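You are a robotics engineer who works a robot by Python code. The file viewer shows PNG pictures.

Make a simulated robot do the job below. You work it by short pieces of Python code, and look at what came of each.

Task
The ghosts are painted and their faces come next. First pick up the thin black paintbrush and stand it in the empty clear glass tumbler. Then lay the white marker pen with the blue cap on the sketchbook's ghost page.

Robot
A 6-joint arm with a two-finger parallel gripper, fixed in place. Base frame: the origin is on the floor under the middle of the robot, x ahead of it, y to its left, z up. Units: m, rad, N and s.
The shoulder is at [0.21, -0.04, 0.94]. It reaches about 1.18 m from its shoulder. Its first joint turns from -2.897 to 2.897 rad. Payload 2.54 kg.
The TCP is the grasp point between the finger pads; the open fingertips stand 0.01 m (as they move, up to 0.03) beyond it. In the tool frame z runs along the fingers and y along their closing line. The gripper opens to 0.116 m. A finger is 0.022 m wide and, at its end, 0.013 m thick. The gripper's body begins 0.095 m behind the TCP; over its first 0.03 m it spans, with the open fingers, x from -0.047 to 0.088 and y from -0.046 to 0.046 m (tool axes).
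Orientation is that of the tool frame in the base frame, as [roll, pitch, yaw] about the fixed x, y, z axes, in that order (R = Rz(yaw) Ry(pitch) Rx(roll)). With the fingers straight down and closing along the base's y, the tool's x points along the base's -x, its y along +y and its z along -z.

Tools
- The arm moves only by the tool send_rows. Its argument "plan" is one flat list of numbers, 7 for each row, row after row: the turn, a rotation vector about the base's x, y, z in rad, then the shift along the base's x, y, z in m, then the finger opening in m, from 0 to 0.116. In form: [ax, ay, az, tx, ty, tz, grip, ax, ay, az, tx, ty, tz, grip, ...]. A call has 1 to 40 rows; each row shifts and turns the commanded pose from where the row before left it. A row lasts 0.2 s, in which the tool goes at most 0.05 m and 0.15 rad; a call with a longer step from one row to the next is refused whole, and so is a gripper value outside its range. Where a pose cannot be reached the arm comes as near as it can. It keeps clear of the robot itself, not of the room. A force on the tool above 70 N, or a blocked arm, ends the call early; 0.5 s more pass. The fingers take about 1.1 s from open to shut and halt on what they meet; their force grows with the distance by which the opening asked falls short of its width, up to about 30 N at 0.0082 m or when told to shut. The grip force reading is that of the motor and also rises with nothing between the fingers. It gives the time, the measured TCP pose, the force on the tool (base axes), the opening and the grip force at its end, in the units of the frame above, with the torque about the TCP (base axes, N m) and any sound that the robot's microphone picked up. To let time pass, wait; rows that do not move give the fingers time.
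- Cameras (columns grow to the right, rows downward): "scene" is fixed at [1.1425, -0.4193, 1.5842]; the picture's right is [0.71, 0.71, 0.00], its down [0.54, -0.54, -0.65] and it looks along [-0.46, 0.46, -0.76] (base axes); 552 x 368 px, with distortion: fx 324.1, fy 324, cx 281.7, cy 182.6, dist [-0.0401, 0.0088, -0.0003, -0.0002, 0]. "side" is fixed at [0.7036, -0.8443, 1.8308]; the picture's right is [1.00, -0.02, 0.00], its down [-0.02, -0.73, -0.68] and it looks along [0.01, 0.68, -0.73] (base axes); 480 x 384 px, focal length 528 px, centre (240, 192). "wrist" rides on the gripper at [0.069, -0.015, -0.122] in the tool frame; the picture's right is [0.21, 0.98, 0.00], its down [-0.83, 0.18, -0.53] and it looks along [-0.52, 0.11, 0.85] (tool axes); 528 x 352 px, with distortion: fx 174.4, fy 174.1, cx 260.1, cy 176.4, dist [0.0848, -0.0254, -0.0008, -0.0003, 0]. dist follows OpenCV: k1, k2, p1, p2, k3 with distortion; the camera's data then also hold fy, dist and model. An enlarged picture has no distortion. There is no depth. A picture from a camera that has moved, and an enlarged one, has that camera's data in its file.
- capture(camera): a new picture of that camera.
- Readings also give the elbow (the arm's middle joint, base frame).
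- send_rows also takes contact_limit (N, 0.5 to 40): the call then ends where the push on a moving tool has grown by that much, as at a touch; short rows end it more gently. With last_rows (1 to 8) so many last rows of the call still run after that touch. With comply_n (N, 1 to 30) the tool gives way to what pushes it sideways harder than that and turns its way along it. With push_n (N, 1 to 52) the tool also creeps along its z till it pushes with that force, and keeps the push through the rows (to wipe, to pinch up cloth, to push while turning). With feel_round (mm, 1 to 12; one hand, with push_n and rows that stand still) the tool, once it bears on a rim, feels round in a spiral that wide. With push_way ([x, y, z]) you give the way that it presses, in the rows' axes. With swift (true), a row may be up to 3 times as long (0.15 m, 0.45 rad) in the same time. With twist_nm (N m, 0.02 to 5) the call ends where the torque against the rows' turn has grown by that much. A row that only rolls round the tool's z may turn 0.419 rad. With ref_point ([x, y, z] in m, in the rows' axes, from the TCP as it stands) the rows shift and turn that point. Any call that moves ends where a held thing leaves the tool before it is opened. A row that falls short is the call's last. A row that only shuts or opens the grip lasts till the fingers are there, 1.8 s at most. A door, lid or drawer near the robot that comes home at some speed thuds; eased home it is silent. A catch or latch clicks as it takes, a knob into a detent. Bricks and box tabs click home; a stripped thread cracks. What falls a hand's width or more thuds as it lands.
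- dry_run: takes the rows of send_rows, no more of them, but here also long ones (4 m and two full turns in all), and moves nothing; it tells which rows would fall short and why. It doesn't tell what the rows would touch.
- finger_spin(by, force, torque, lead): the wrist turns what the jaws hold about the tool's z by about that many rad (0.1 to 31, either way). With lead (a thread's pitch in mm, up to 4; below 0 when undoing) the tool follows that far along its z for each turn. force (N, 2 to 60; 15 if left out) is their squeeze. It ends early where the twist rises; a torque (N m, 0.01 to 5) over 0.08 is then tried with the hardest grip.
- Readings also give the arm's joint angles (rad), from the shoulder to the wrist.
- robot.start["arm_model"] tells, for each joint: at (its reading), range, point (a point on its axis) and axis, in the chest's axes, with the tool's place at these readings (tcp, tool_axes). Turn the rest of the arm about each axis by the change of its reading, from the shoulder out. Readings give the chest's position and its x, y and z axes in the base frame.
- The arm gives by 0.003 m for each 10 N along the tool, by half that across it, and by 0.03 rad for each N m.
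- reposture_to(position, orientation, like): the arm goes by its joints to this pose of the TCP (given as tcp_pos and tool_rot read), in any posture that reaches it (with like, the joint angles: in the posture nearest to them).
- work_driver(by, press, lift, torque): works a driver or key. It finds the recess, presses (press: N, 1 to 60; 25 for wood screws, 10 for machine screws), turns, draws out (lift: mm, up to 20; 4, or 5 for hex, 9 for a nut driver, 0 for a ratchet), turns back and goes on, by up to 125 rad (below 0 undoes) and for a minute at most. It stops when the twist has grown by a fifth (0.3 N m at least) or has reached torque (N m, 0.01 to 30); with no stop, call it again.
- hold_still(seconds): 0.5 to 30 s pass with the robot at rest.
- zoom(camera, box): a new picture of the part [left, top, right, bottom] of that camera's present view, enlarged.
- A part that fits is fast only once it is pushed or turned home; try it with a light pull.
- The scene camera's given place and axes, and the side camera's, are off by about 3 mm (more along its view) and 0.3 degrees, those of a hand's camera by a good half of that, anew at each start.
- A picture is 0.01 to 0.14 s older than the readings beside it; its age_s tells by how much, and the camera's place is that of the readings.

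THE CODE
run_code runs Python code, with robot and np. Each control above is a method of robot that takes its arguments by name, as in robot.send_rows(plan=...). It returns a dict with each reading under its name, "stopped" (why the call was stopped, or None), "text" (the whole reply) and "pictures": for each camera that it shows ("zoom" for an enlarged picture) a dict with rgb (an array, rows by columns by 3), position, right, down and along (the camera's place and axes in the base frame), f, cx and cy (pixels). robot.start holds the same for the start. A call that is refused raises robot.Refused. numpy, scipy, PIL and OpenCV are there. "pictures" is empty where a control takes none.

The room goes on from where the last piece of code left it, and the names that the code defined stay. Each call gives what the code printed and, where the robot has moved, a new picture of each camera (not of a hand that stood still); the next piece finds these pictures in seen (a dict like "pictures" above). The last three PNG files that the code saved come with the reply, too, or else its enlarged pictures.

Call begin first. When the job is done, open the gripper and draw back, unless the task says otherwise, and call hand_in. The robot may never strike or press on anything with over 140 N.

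Request:
begin()

```text
The code runs in /workdir/runs/start0.
t: 0.0
tcp_pos: [0.489, 0.1924, 1.1568]
tool_rot: [3.14, 0.001, -3.139]
ft_force: [0.0, -0.7, 0.4]
ft_torque: [0.03, 0.04, -0.01]
gripper_width: 0.116
gripper_force: 0.1
joint angles: [-0.698, -0.298, 0.0, 1.478, 0.0, 1.569, 0.698]
elbow: [0.1118, -0.1229, 1.3666]
chest position: [0.2113, -0.0006, 0.9391]
chest axes: [[1.0, -0.0002, -0.0005], [0.0002, 1.0, -0.0001], [0.0005, 0.0001, 1.0]]
at 0 s; pictures: scene, wrist, side
```

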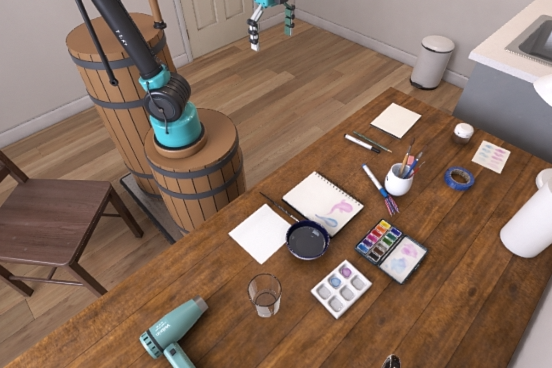

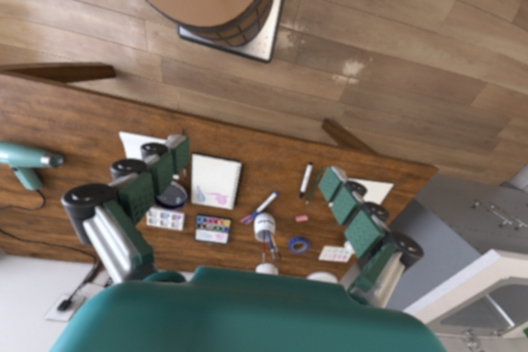

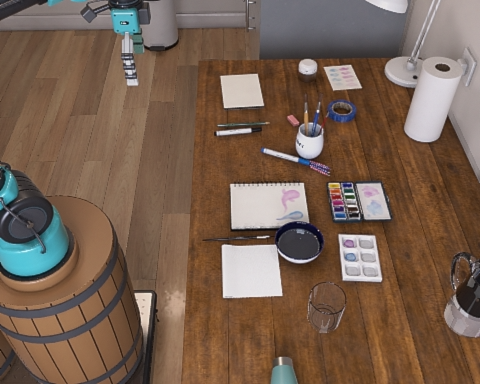

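```python
from PIL import Image
import cv2, json
print(robot.start.keys())
print(robot.start['arm_model'])
for k,v in robot.start['pictures'].items():
    print(k,{a:(b if a!='rgb' else b.shape) for a,b in v.items()})
def z(cam,box,name):
    r=robot.zoom(camera=cam,box=box)
    p=r['pictures']['zoom']
    Image.fromarray(p['rgb']).save(name+'.png')
    print(name,{a:(b if a!='rgb' else b.shape) for a,b in p.items()})
    return p
z1=z('side',[190,170,350,298],'z1')
z2=z('side',[200,90,360,190],'z2')
z3=z('scene',[220,160,380,330],'z3')
```

```text
dict_keys(['stopped', 'text', 't', 'tcp_pos', 'tool_rot', 'ft_force', 'ft_torque', 'gripper_width', 'gripper_force', 'joint angles', 'elbow', 'chest position', 'chest axes', 'pictures', 'arm_model'])
{'at': [-0.69743, -0.2988, 0.0, 1.4776, -0.00035, 1.56888, 0.69778], 'range': [[-2.86234, 2.86234], [-0.90757, 1.46608], [0.0, 0.0], [0.48869, 2.9147], [-2.86234, 2.86234], [-2.00713, 2.00713], [-3.00197, 3.00197]], 'point': [[-0.0004, -0.04, -0.1592], [-0.0005, -0.0401, 0.0008], [-0.0307, -0.0653, 0.1284], [-0.1012, -0.1243, 0.4262], [0.2001, 0.1282, 0.4631], [0.2767, 0.1924, 0.4631], [0.2769, 0.1925, 0.3981]], 'axis': [[0.0005, 0.0001, -1.0], [0.0, 0.0, 0.0], [0.0, 0.0, 0.0], [0.0, 0.0, 0.0], [0.7665, 0.6422, 0.0004], [-0.6422, 0.7665, -0.0006], [0.0022, 0.0011, -1.0]], 'slides': [False, False, False, False, False, False, False], 'tcp': [0.2773, 0.1927, 0.2181], 'tool_axes': [[-1.0, 0.0003, -0.0022], [0.0003, 1.0, 0.0011], [0.0022, 0.0011, -1.0]]}
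scene {'position': array([ 1.1425, -0.4193,  1.5842]), 'right': array([0.7058, 0.7085, 0.    ]), 'down': array([ 0.5387, -0.5366, -0.6495]), 'along': array([-0.4601,  0.4584, -0.7604]), 'f': 324.1, 'cx': 281.7, 'cy': 182.6, 'fy': 324.0, 'dist': array([-0.0401,  0.0088, -0.0003, -0.0002,  0.    ]), 'model': 'radial', 'age_s': 0.113, 'rgb': (368, 552, 3)}
wrist {'position': array([0.42  , 0.1784, 1.2783]), 'right': array([-2.128e-01,  9.771e-01,  9.000e-04]), 'down': array([0.8252, 0.1793, 0.5356]), 'along': array([ 0.5232,  0.1147, -0.8445]), 'f': 174.4, 'cx': 260.1, 'cy': 176.4, 'fy': 174.1, 'dist': array([ 0.0848, -0.0254, -0.0008, -0.0003,  0.    ]), 'model': 'radial', 'age_s': 0.026, 'rgb': (352, 528, 3)}
side {'position': array([ 0.7036, -0.8443,  1.8308]), 'right': array([ 0.9998, -0.0211,  0.    ]), 'down': array([-0.0154, -0.7289, -0.6845]), 'along': array([ 0.0144,  0.6843, -0.729 ]), 'f': 527.5, 'cx': 240.0, 'cy': 192.0, 'age_s': 0.104, 'rgb': (384, 480, 3)}
z1 {'position': array([ 0.7036, -0.8443,  1.8308]), 'right': array([ 0.9998, -0.0211,  0.    ]), 'down': array([-0.0154, -0.7289, -0.6845]), 'along': array([ 0.0144,  0.6843, -0.729 ]), 'f': 1582.5, 'cx': 150.0, 'cy': 66.0, 'age_s': 0.104, 'rgb': (384, 480, 3)}
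z2 {'position': array([ 0.7036, -0.8443,  1.8308]), 'right': array([ 0.9998, -0.0211,  0.    ]), 'down': array([-0.0154, -0.7289, -0.6845]), 'along': array([ 0.0144,  0.6843, -0.729 ]), 'f': 1582.5, 'cx': 120.0, 'cy': 348.0, 'age_s': 0.104, 'rgb': (384, 480, 3)}
z3 {'position': array([ 1.1425, -0.4193,  1.5842]), 'right': array([0.7058, 0.7085, 0.    ]), 'down': array([ 0.5387, -0.5366, -0.6495]), 'along': array([-0.4601,  0.4584, -0.7604]), 'f': 702.0, 'cx': 235.6, 'cy': 49.1, 'age_s': 0.113, 'rgb': (372, 552, 3)}
at 0 s; pictures: z1.png, z2.png, z3.png
```

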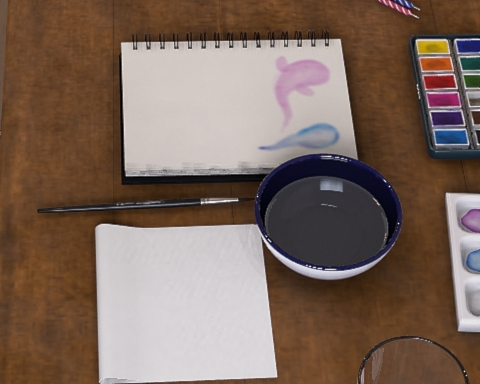

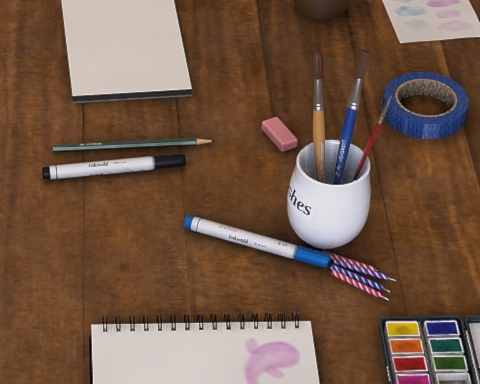

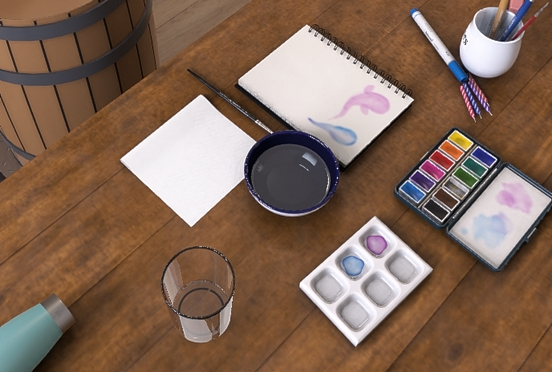

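```python
from scipy.spatial.transform import Rotation as Rot
P={}
def z(cam,box,name,scale=2):
    r=robot.zoom(camera=cam,box=box)
    p=r['pictures']['zoom']; P[name]=p
    im=Image.fromarray(p['rgb']); im=im.resize((im.width*scale,im.height*scale),Image.BICUBIC); im.save(name+'.png')
    return p
def ray(p,u,v,s=1):
    if isinstance(p,str): p=P[p]
    u=(u+0.5)/s-0.5; v=(v+0.5)/s-0.5
    x=(u-p['cx'])/p['f']; y=(v-p['cy'])/p.get('fy',p['f'])
    if 'dist' in p:
        x,y=cv2.undistortPoints(np.array([[[x,y]]],float),np.eye(3),np.array(p['dist'],float))[0,0]
    d=x*p['right']+y*p['down']+p['along']
    return np.array(p['position'],float),d/np.linalg.norm(d)
def tri(*rays):
    A=np.zeros((3,3));b=np.zeros(3)
    for o,d in rays:
        M=np.eye(3)-np.outer(d,d);A+=M;b+=M@o
    X=np.linalg.solve(A,b)
    return X,[float(np.linalg.norm(np.cross(X-o,d))) for o,d in rays]
def onz(r,zz):
    o,d=r; return o+d*(zz-o[2])/d[2]
def proj(p,X,s=1):
    if isinstance(p,str): p=P[p]
    v=np.array(X)-p['position']; x=v@p['right']/(v@p['along']); y=v@p['down']/(v@p['along'])
    if 'dist' in p:
        k1,k2,p1,p2,k3=p['dist'];r2=x*x+y*y;k=1+k1*r2+k2*r2*r2+k3*r2**3
        x,y=x*k+2*p1*x*y+p2*(r2+2*x*x),y*k+p1*(r2+2*y*y)+2*p2*x*y
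    return np.array([(x*p['f']+p['cx']+.5)*s-.5,(y*p.get('fy',p['f'])+p['cy']+.5)*s-.5])
z('side',[195,205,295,285],'a1')
z('scene',[245,170,355,244],'a2')
z('side',[285,270,365,340],'a3')
```

```text
at 0 s; pictures: a1.png, a2.png, a3.png
```

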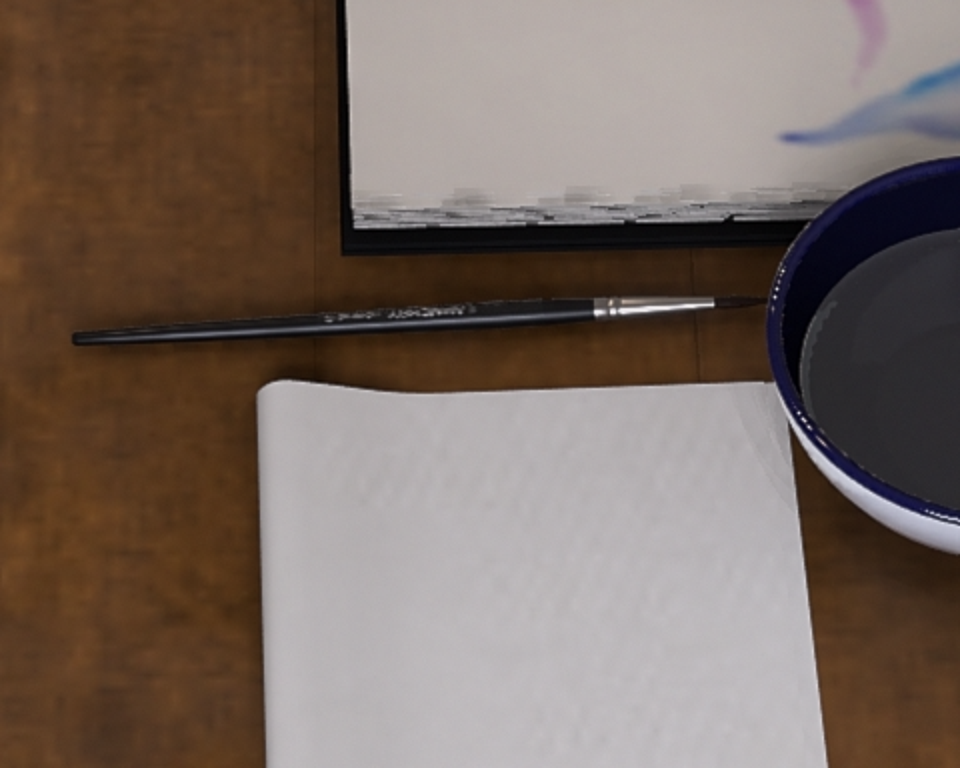

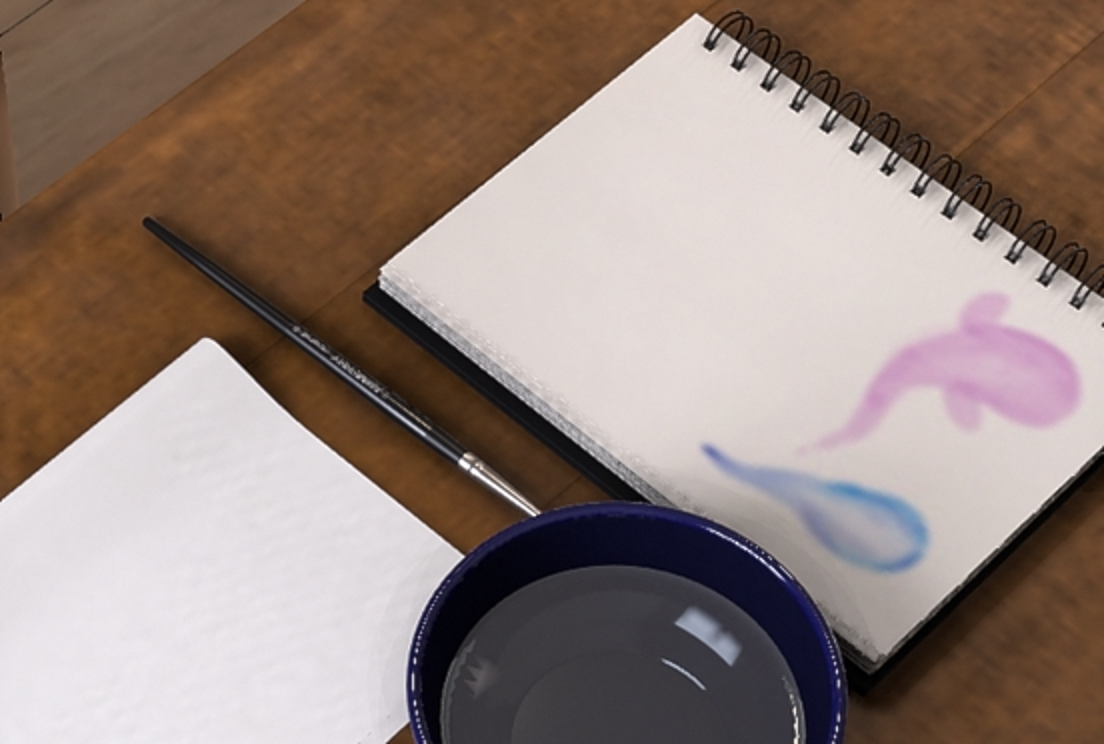

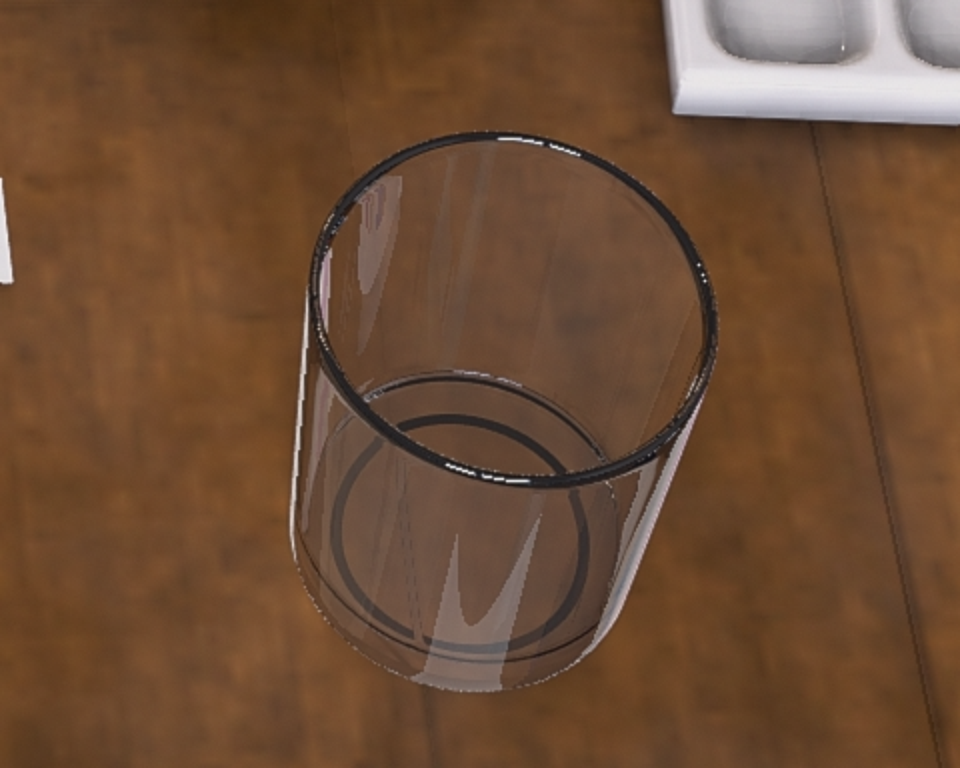

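```python
z('scene',[220,262,312,324],'a4')
z('side',[255,120,340,188],'a5')
z('scene',[335,150,440,220],'a6')
```

```text
at 0 s; pictures: a4.png, a5.png, a6.png
```

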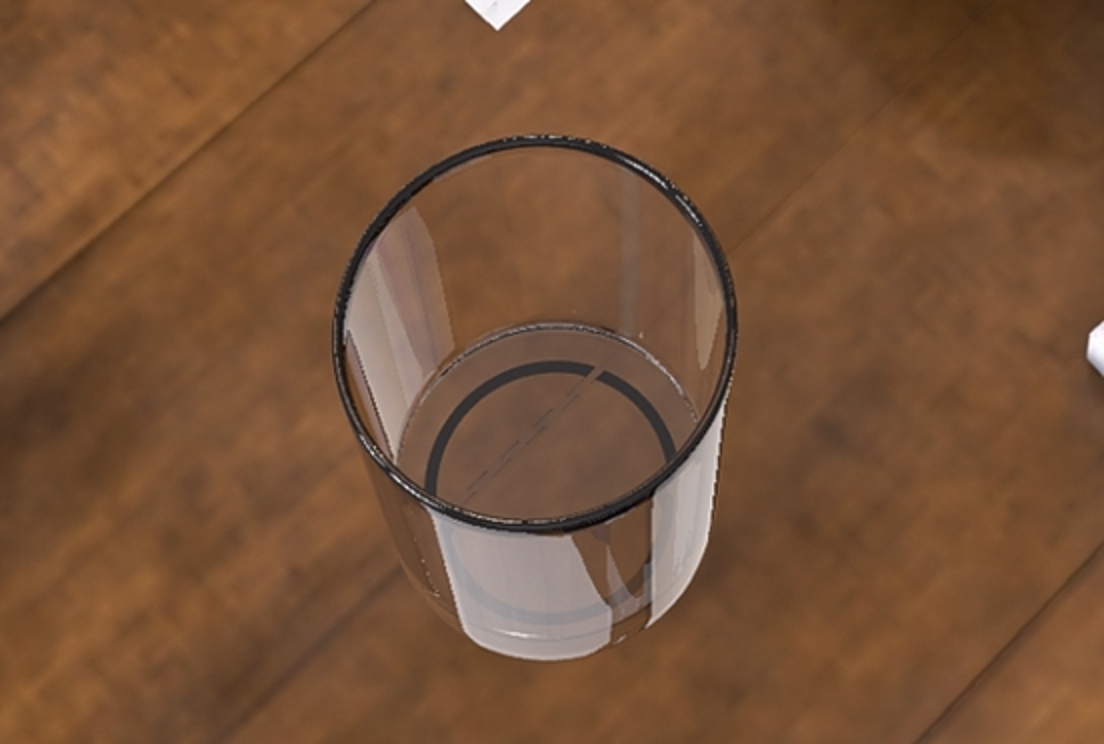

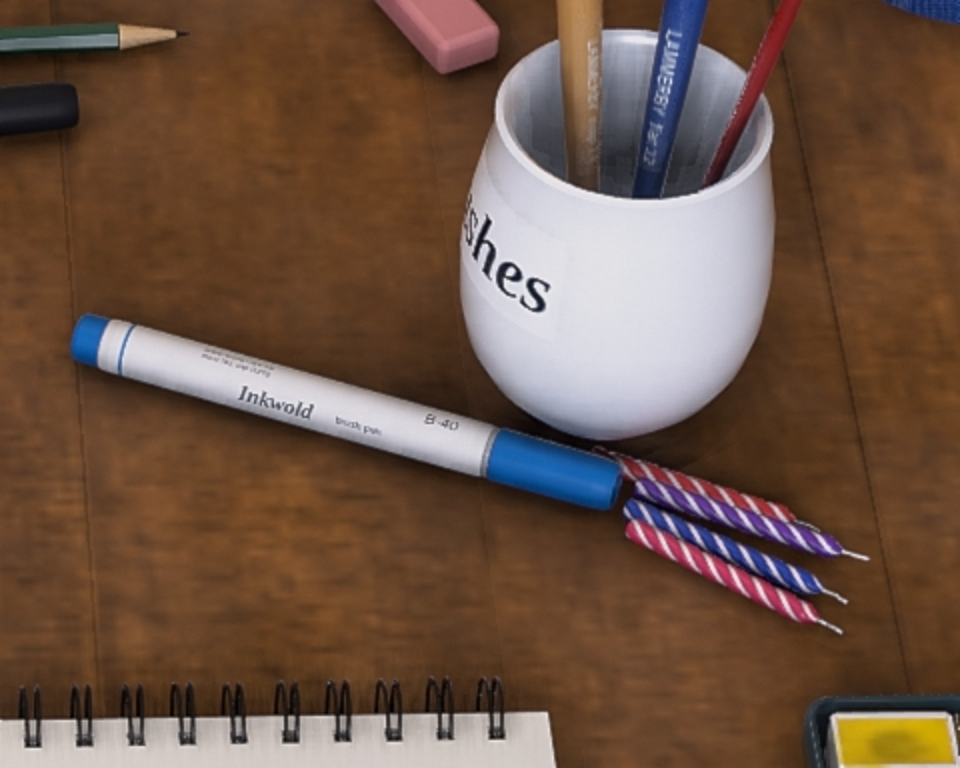

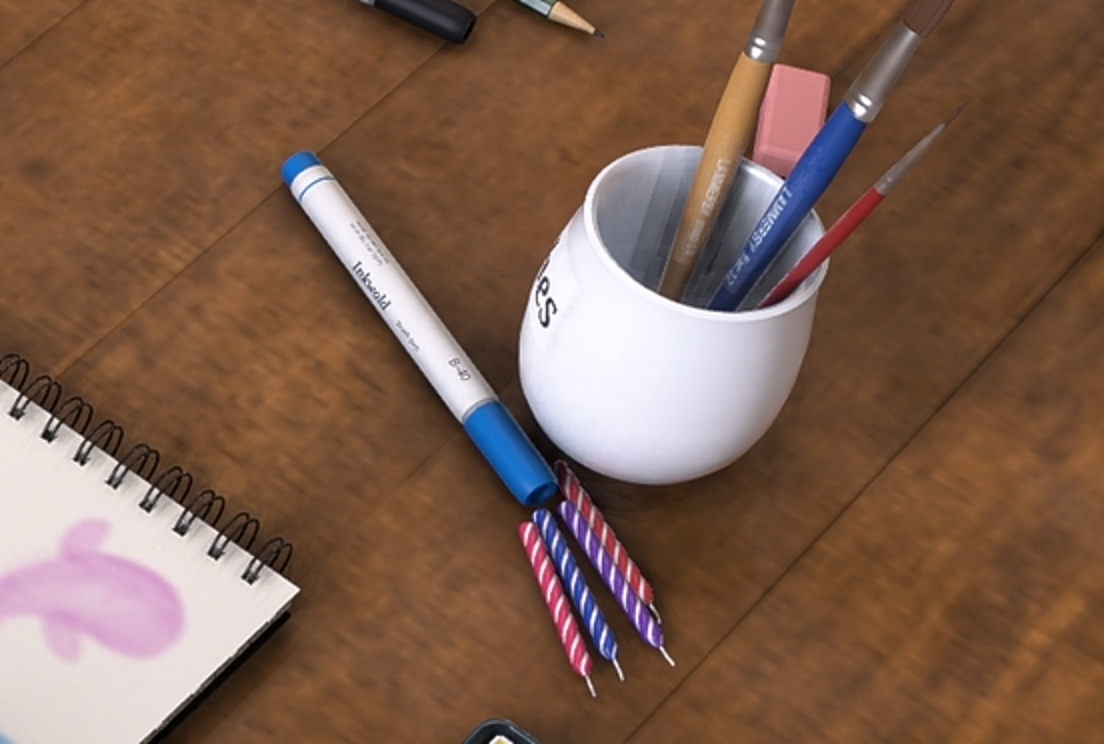

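```python
np.set_printoptions(precision=4,suppress=True)
def T(n,a,b):
    X,e=tri(ray(a[0],a[1],a[2],2),ray(b[0],b[1],b[2],2)); print(n,X,np.round(e,4)); return X
bh=T('brush end',('a1',74,339),('a2',146,221))
bf=T('ferrule start',('a1',595,308),('a2',465,461))
T('book corner top',('a1',353,208),('a2',380,268))
T('book corner cover',('a1',342,254),('a2',363,297))
T('napkin corner',('a1',270,382),('a2',207,339))
T('ghost tail',('a1',782,138),('a2',706,448))
gt=T('glass rim c',('a3',514,309),('a4',535,333))
gb=T('glass ring c',('a3',460,534),('a4',551,492))
T('napkin corner2',('a3',12,282),('a4',497,30))
m0=T('marker end',('a5',80,338),('a6',296,163))
m1=T('marker cap start',('a5',490,453),('a6',480,412))
m2=T('marker cap end',('a5',618,487),('a6',541,492))
T('wick',('a5',842,632),('a6',594,696))
T('wick',('a5',867,559),('a6',673,665))
T('book corner NE',('a5',549,713),('a6',299,590))
T('cup rim',('a5',634,118),('a6',707,233))
T('pencil tip',('a5',188,34),('a6',604,36))
```

```text
brush end [ 0.6247 -0.0061  0.7627] [0.0024 0.0024]
ferrule start [ 0.764  -0.0013  0.7654] [0.0019 0.0019]
book corner top [0.6996 0.0263 0.7765] [0.0025 0.0025]
book corner cover [0.6963 0.0219 0.7624] [0.0026 0.0026]
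napkin corner [ 0.6772 -0.0276  0.7698] [0.002 0.002]
ghost tail [0.817  0.0482 0.776 ] [0.0019 0.0019]
glass rim c [ 0.9043 -0.239   0.8512] [0.0016 0.0016]
glass ring c [ 0.9038 -0.2386  0.7641] [0.0015 0.0015]
napkin corner2 [ 0.8161 -0.1742  0.7613] [0.002 0.002]
marker end [0.7936 0.3279 0.7684] [0.0026 0.0026]
marker cap start [0.8979 0.281  0.7682] [0.0022 0.0022]
marker cap end [0.9294 0.2665 0.7691] [0.0022 0.0022]
wick [0.9814 0.2178 0.7633] [0.0018 0.0018]
wick [0.9917 0.2446 0.7627] [0.0017 0.0017]
book corner NE [0.9016 0.1772 0.7777] [0.002 0.002]
cup rim [0.9312 0.3148 0.8517] [0.0018 0.0018]
pencil tip [0.8308 0.4587 0.7635] [0.0024 0.0024]
at 0 s; pictures: none, as the robot has not moved
```

```python
S={'r':robot.start,'g':0.116}
def pose(r=None):
    r=r or S['r']; return np.array(r['tcp_pos'],float),Rot.from_euler('xyz',r['tool_rot'])
def show(r):
    print({k:r.get(k) for k in ['t','stopped','tcp_pos','tool_rot','ft_force','ft_torque','gripper_width','gripper_force','joint angles','elbow']})
    for l in r['text'].split('\n'):
        if any(w in l.lower() for w in ['sound','heard','short','stop','thud','click']): print('  >>',l)
def rows(p0,R0,p1,R1,g,step=0.03,astep=0.1,ease=True):
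    dp=np.array(p1)-p0; dr=(R1*R0.inv()).as_rotvec()
    n=max(1,int(np.ceil(max(np.linalg.norm(dp)/step,np.linalg.norm(dr)/astep))))
    w=np.ones(n)
    if ease and n>=2: w=np.r_[0.5,np.ones(n-1),0.5]
    w=w/w.sum()
    return [list(dr*k)+list(dp*k)+[g] for k in w]
def send(rs,**kw):
    r=robot.send_rows(plan=[float(x) for row in rs for x in row],**kw); S['r']=r; S['g']=rs[-1][6]; show(r); return r
def go(p=None,R=None,g=None,step=0.03,astep=0.1,dry=False,**kw):
    p0,R0=pose()
    rs=rows(p0,R0,p0 if p is None else p,R0 if R is None else R,S['g'] if g is None else g,step,astep)
    if dry:
        print(robot.dry_run(plan=[float(x) for row in rs for x in row])['text']); return
    return send(rs,**kw)
def grip(g,n=2):
    return send([[0,0,0,0,0,0,g]]*n)
Rdown=Rot.from_matrix(np.diag([-1.,1,-1]))
def Rt(yaw=0,pitch=0): return Rot.from_euler('z',yaw,degrees=True)*Rot.from_euler('y',-pitch,degrees=True)*Rdown
go([0.745,-0.002,0.90],Rt(2),0.018,dry=True)
r=go([0.745,-0.002,0.90],Rt(2),0.018)
print(r['text'])
```

```text
every row is in reach
{'t': 3.5, 'stopped': None, 'tcp_pos': [0.7432, -0.0023, 0.8987], 'tool_rot': [3.139, -0.001, -3.109], 'ft_force': [0.7, -0.4, 0.4], 'ft_torque': [-0.01, 0.0, 0.0], 'gripper_width': 0.0179, 'gripper_force': 0.0, 'joint angles': [-0.07, 0.251, 0.0, 2.182, 0.002, 1.569, 0.038], 'elbow': [0.319, -0.0304, 1.37]}
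t: 3.5
tcp_pos: [0.7432, -0.0023, 0.8987]
tool_rot: [3.139, -0.001, -3.109]
ft_force: [0.7, -0.4, 0.4]
ft_torque: [-0.01, 0.0, 0.0]
gripper_width: 0.0179
gripper_force: 0.0
joint angles: [-0.07, 0.251, 0.0, 2.182, 0.002, 1.569, 0.038]
elbow: [0.319, -0.0304, 1.37]
joints allow a turn about the tool's z of: [2.967, -2.967]
chest position: [0.2116, -0.0007, 0.939]
chest axes: [[1.0, 0.0, -0.0009], [0.0, 1.0, 0.0001], [0.0009, -0.0001, 1.0]]
at 4 s; pictures: scene, wrist, side
```

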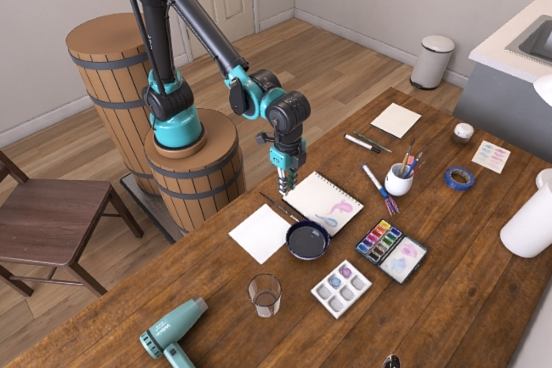

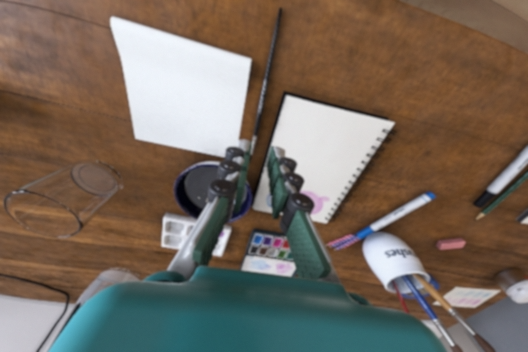

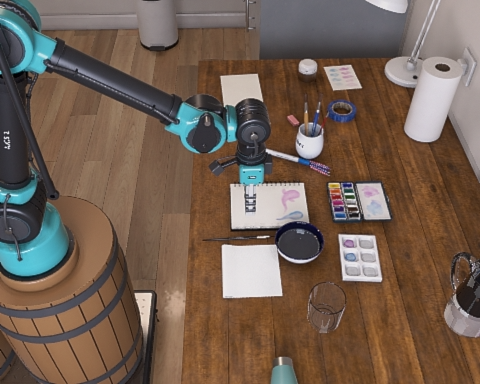

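```python
z('side',[210,160,290,224],'b1')
z('scene',[240,140,332,202],'b2')
z('wrist',[130,0,400,180],'b3')
```

```text
at 4 s; pictures: b1.png, b2.png, b3.png
```

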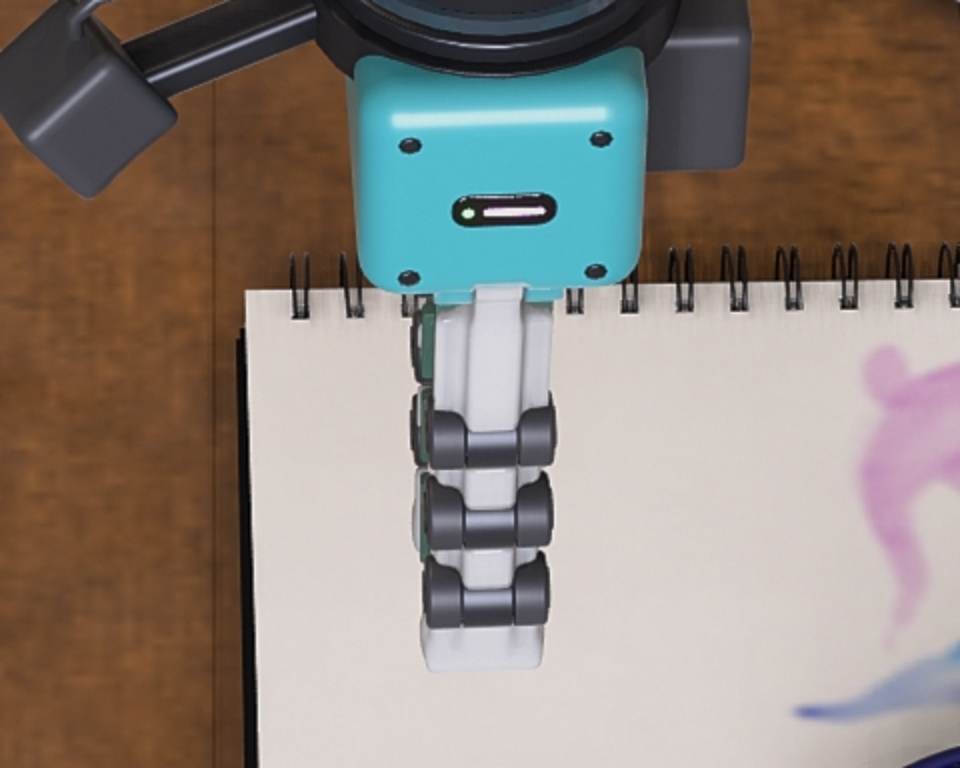

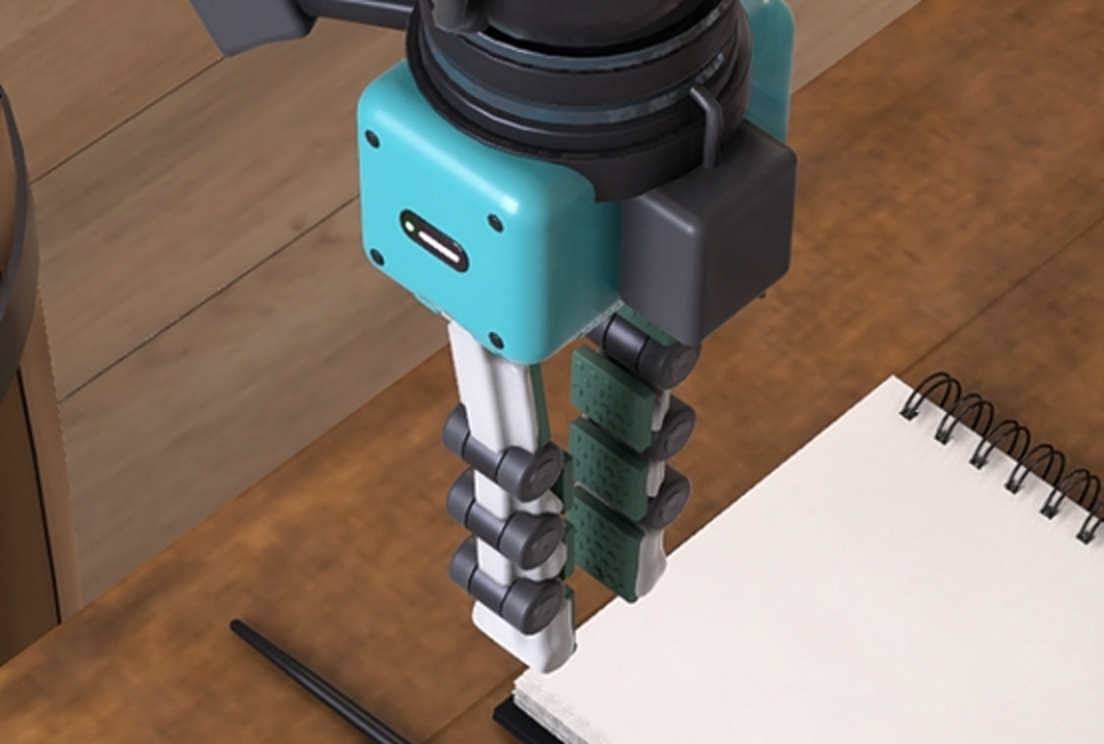

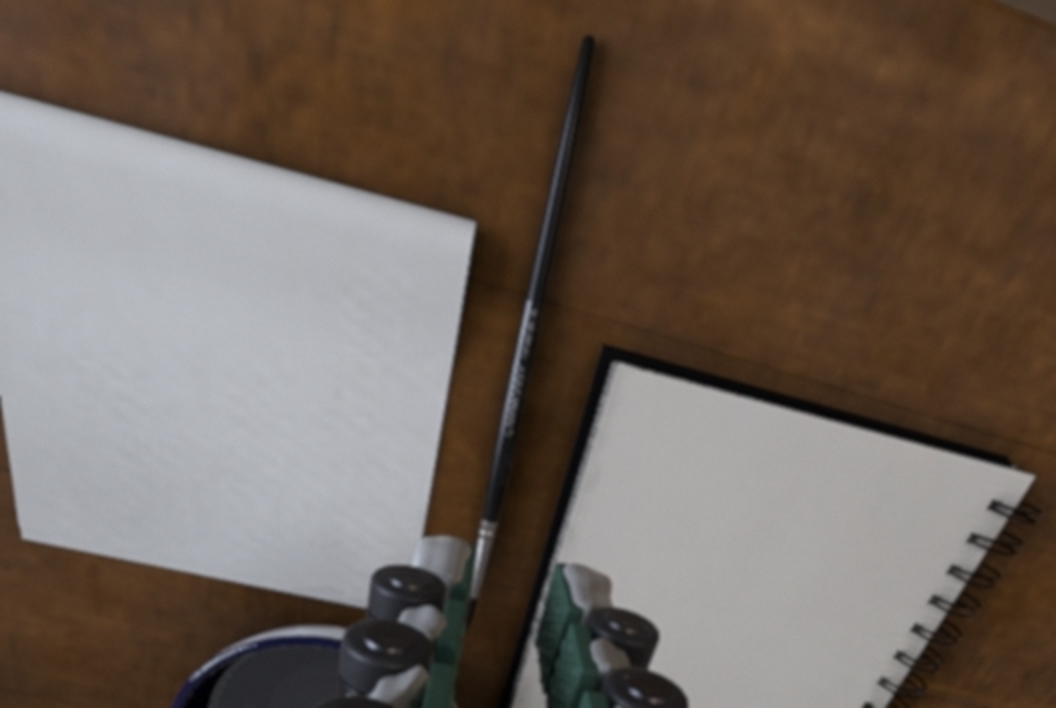

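```python
T('tip outer +x',('b1',540,668),('b2',546,671))
T('tip outer -x',('b1',428,670),('b2',474,622))
T('screw',('b1',596,271),('b2',496,341))
T('screw',('b1',408,278),('b2',377,258))
def T3(n,*a):
    X,e=tri(*[ray(q[0],q[1],q[2],2) for q in a]); print(n,X,np.round(e,4)); return X
T3('brush end',('a1',74,339),('a2',146,221),('b3',589,37))
T3('brush end',('a1',74,339),('b3',589,37))
T3('brush end',('a2',146,221),('b3',589,37))
T3('ferr',('a1',595,308),('a2',465,461),('b3',489,521))
T3('ferr',('a1',595,308),('b3',489,521))
T3('ferr',('a2',465,461),('b3',489,521))
for n,u,v,zz in [('end',589,37,.762),('ferr',489,521,.764),('mid',510,420,.764),('book',604,346,.763),('book',545,545,.763),('napkin',476,222,.768),('napkin',437,460,.762),('napkin',425,530,.762)]:
    print(n,onz(ray('b3',u,v,2),zz))
print(onz(ray('b1',484,669,2),0.885), onz(ray('b1',484,669,2),0.875))
p0,R0=pose()
for u,v in [(473,545),(560,565)]:
    o,d=ray('b3',u,v,2); o=R0.inv().apply(o-p0); d=R0.inv().apply(d); print(o+d*(0.011-o[0])/d[0])
```

```text
tip outer +x [ 0.7558 -0.02    0.8727] [0.0026 0.0026]
tip outer -x [ 0.7336 -0.0213  0.8734] [0.002 0.002]
screw [ 0.7627 -0.0428  1.0085] [0.0018 0.0018]
screw [ 0.7285 -0.0434  1.0081] [0.0018 0.0018]
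brush end [ 0.6254 -0.0078  0.7648] [0.0022 0.0028 0.0007]
brush end [ 0.6253 -0.0084  0.7621] [0.0003 0.0003]
brush end [ 0.6273 -0.0081  0.7707] [0.0008 0.0008]
ferr [ 0.7638 -0.0027  0.7664] [0.0016 0.0025 0.0015]
ferr [ 0.7641 -0.0035  0.7648] [0.0007 0.0007]
ferr [ 0.7633 -0.0024  0.7679] [0.0018 0.0018]
end [ 0.625  -0.0083  0.762 ]
ferr [ 0.7636 -0.0037  0.764 ]
mid [ 0.7268 -0.0049  0.764 ]
book [0.6969 0.0195 0.763 ]
book [0.7679 0.0192 0.763 ]
napkin [ 0.6738 -0.0287  0.768 ]
napkin [ 0.7469 -0.0269  0.762 ]
napkin [ 0.7736 -0.0263  0.762 ]
[ 0.7449 -0.0337  0.885 ] [ 0.7454 -0.0252  0.875 ]
[ 0.011  -0.0093  0.0261]
[0.011  0.0103 0.0249]
at 4 s; pictures: none, as the robot has not moved
```

```python
go([0.92,-0.24,1.02],Rt(-15,70),dry=True)
go([0.92,-0.24,0.90],Rt(-15,70),dry=True)
go([0.92,-0.24,0.90],Rt(0,70),dry=True)
go([0.89,-0.24,0.90],Rt(-15,90),dry=True)
r=go([0.745,-0.004,0.806],Rt(2),0.016,step=0.015)
r=grip(0.016,3)
z('side',[210,200,290,264],'c1')
z('scene',[240,170,332,232],'c2')
z('wrist',[180,70,340,190],'c3')
```

```text
every row is in reach
every row is in reach
every row is in reach
would fall short: row 17 (row 17: joint 3 at its end (1 is at the shoulder); short by 0.006 m and 0.035 rad; no clear posture reaches the last pose from here; it does with the tool turned by [0.0, 0.0, -0.262] rad about the base axes)
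{'t': 6.1, 'stopped': None, 'tcp_pos': [0.747, -0.0028, 0.8084], 'tool_rot': [-3.14, 0.001, -3.11], 'ft_force': [-0.3, -0.2, -0.4], 'ft_torque': [0.02, -0.02, 0.03], 'gripper_width': 0.0162, 'gripper_force': 0.3, 'joint angles': [-0.07, 0.4, 0.0, 2.414, -0.002, 1.567, 0.038], 'elbow': [0.3828, -0.0291, 1.3501]}
{'t': 6.8, 'stopped': None, 'tcp_pos': [0.746, -0.0022, 0.8096], 'tool_rot': [-3.14, 0.001, -3.11], 'ft_force': [0.5, 0.4, 0.4], 'ft_torque': [-0.04, 0.03, -0.01], 'gripper_width': 0.0162, 'gripper_force': 0.0, 'joint angles': [-0.072, 0.4, 0.0, 2.414, -0.003, 1.567, 0.038], 'elbow': [0.3828, -0.0291, 1.3501]}
at 7 s; pictures: scene, wrist, side, c1.png, c2.png, c3.png
```

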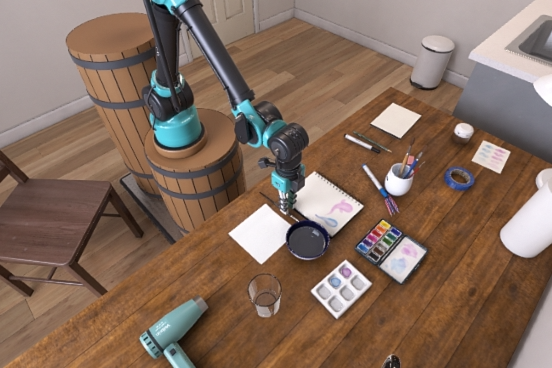

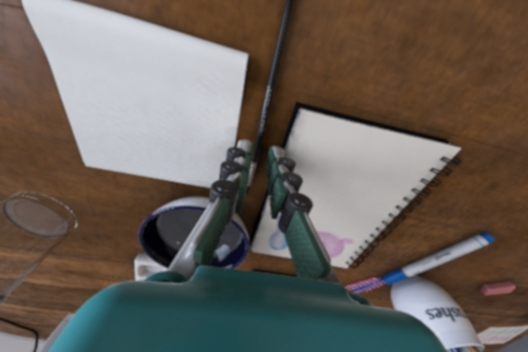

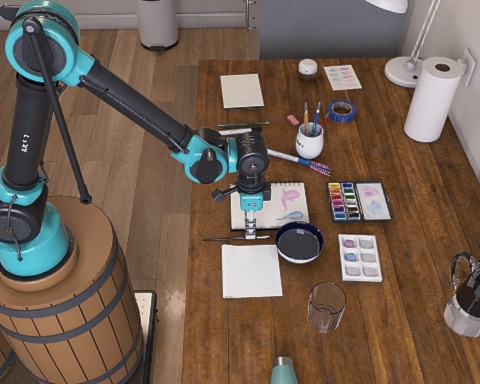

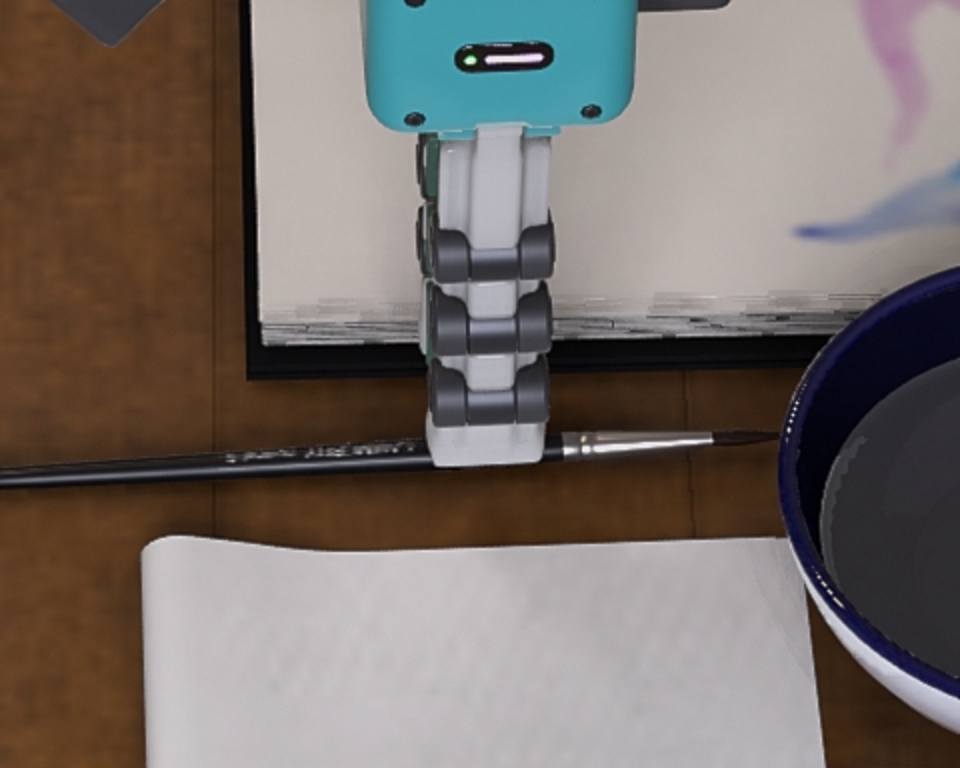

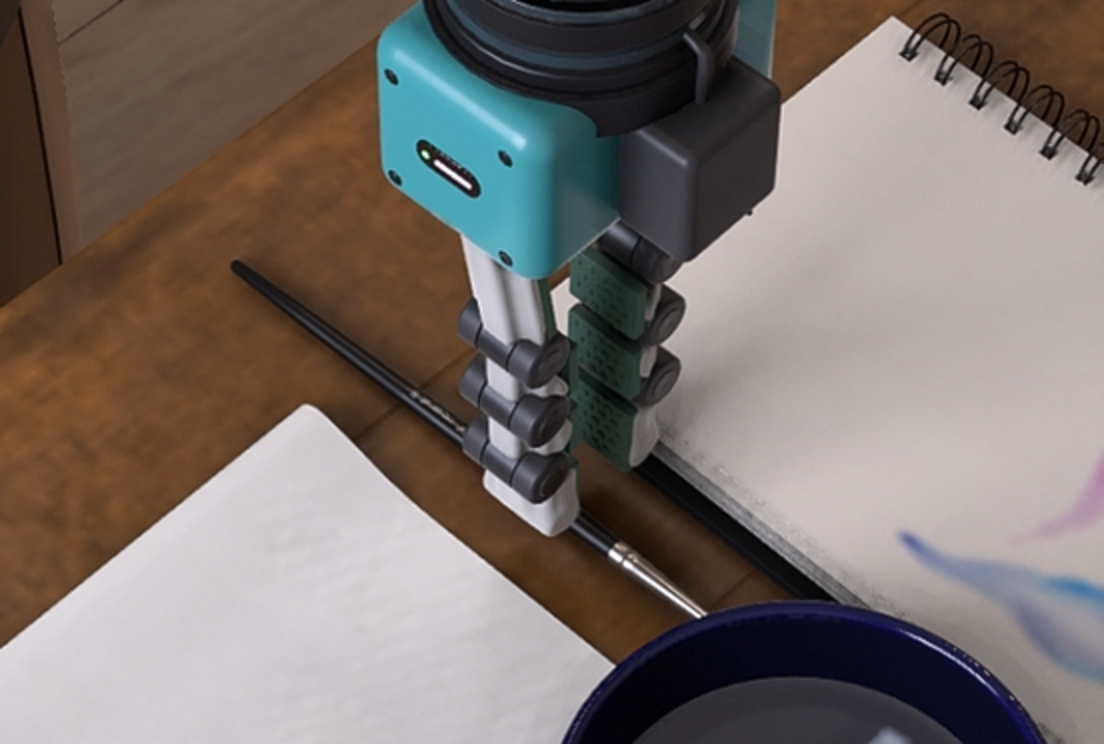

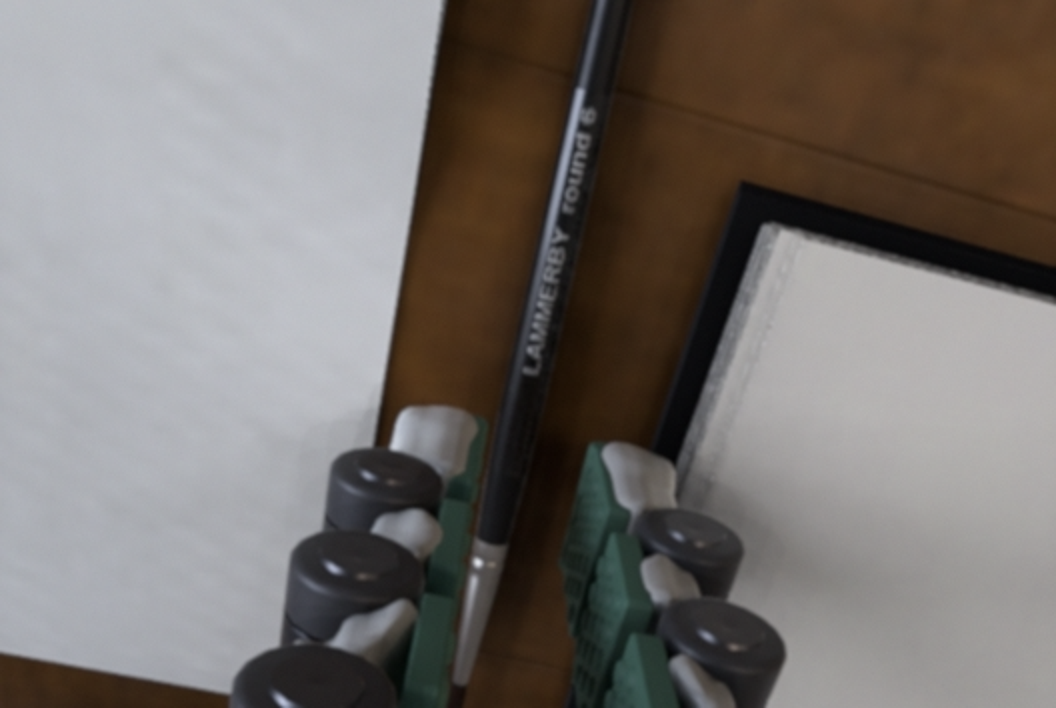

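```python
p0,R0=pose(); print(p0,P['c3']['position'])
for n,u,v,zz in [('ferr',490,543,.764),('mid',532,375,.765),('mid',600,50,.764),('book',742,183,.763),('book',655,445,.763),('napkin',380,420,.762),('Lfinger',488,421,.7835),('Rfinger',590,444,.7835),('Lout',395,420,.786),('Rout',676,466,.786)]:
    print(n,onz(ray('c3',u,v,2),zz))
T3('ferr',('c1',563,446),('c3',490,543))
T3('ferr',('c2',614,551),('c3',490,543))
T3('tip',('c1',436,465),('c3',410,408))
T3('tip',('c1',540,463),('c2',553,535))
```

```text
[ 0.746  -0.0022  0.8096] [ 0.6785 -0.0194  0.9322]
ferr [ 0.7666 -0.0049  0.764 ]
mid [ 0.7342 -0.0053  0.765 ]
mid [ 0.6868 -0.0075  0.764 ]
book [0.6984 0.0181 0.763 ]
book [0.7417 0.0184 0.763 ]
napkin [ 0.7493 -0.0282  0.762 ]
Lfinger [ 0.7365 -0.0115  0.7835]
Rfinger [0.7363 0.0042 0.7835]
Lout [ 0.7387 -0.0248  0.786 ]
Rout [0.7355 0.0173 0.786 ]
ferr [ 0.7646 -0.0053  0.7674] [0.0002 0.0002]
ferr [ 0.7642 -0.0039  0.7703] [0.0017 0.0017]
tip [ 0.7368 -0.0232  0.7844] [0.0002 0.0002]
tip [ 0.7576 -0.0183  0.7821] [0.0027 0.0027]
at 7 s; pictures: none, as the robot has not moved
```

```python
def d(dx=0,dy=0,dz=0,n=1,g=None,rv=(0,0,0),**kw):
    g=S['g'] if g is None else g
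    return send([[rv[0]/n,rv[1]/n,rv[2]/n,dx/n,dy/n,dz/n,g]]*n,**kw)
r=d(-0.001,-0.0013,-0.008,n=2)
r=d(0,0,-0.02,n=14,contact_limit=3)
print(r['text'])
z('side',[210,200,290,264],'c1')
z('scene',[240,170,332,232],'c2')
z('wrist',[180,70,340,190],'c3')
```

```text
{'t': 7.5, 'stopped': None, 'tcp_pos': [0.7444, -0.0038, 0.8003], 'tool_rot': [-3.14, 0.003, -3.11], 'ft_force': [-0.2, -0.8, 0.2], 'ft_torque': [0.0, 0.01, 0.01], 'gripper_width': 0.0162, 'gripper_force': 0.0, 'joint angles': [-0.068, 0.414, 0.0, 2.436, -0.002, 1.567, 0.037], 'elbow': [0.3916, -0.0284, 1.3496]}
{'t': 9.9, 'stopped': "stopped in row 10: the force on the tool changed by as much as was asked; the commanded pose now lies on the row's line, as far along as the tool got", 'tcp_pos': [0.7451, -0.0045, 0.7888], 'tool_rot': [-3.14, 0.001, -3.11], 'ft_force': [0.8, -0.3, 1.1], 'ft_torque': [0.03, 0.0, 0.0], 'gripper_width': 0.0162, 'gripper_force': 0.0, 'joint angles': [-0.068, 0.435, 0.0, 2.466, -0.002, 1.567, 0.035], 'elbow': [0.3969, -0.0252, 1.3453]}
  >> stopped in row 10: the force on the tool changed by as much as was asked; the commanded pose now lies on the row's line, as far along as the tool got
t: 9.9
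tcp_pos: [0.7451, -0.0045, 0.7888]
tool_rot: [-3.14, 0.001, -3.11]
ft_force: [0.8, -0.3, 1.1]
ft_torque: [0.03, 0.0, 0.0]
gripper_width: 0.0162
gripper_force: 0.0
joint angles: [-0.068, 0.435, 0.0, 2.466, -0.002, 1.567, 0.035]
elbow: [0.3969, -0.0252, 1.3453]
joints allow a turn about the tool's z of: [2.967, -2.967]
chest position: [0.2116, -0.0007, 0.939]
chest axes: [[1.0, 0.0, -0.0009], [0.0, 1.0, 0.0001], [0.0009, -0.0001, 1.0]]
stopped in row 10: the force on the tool changed by as much as was asked; the commanded pose now lies on the row's line, as far along as the tool got
at 10 s; pictures: scene, wrist, side, c1.png, c2.png, c3.png
```

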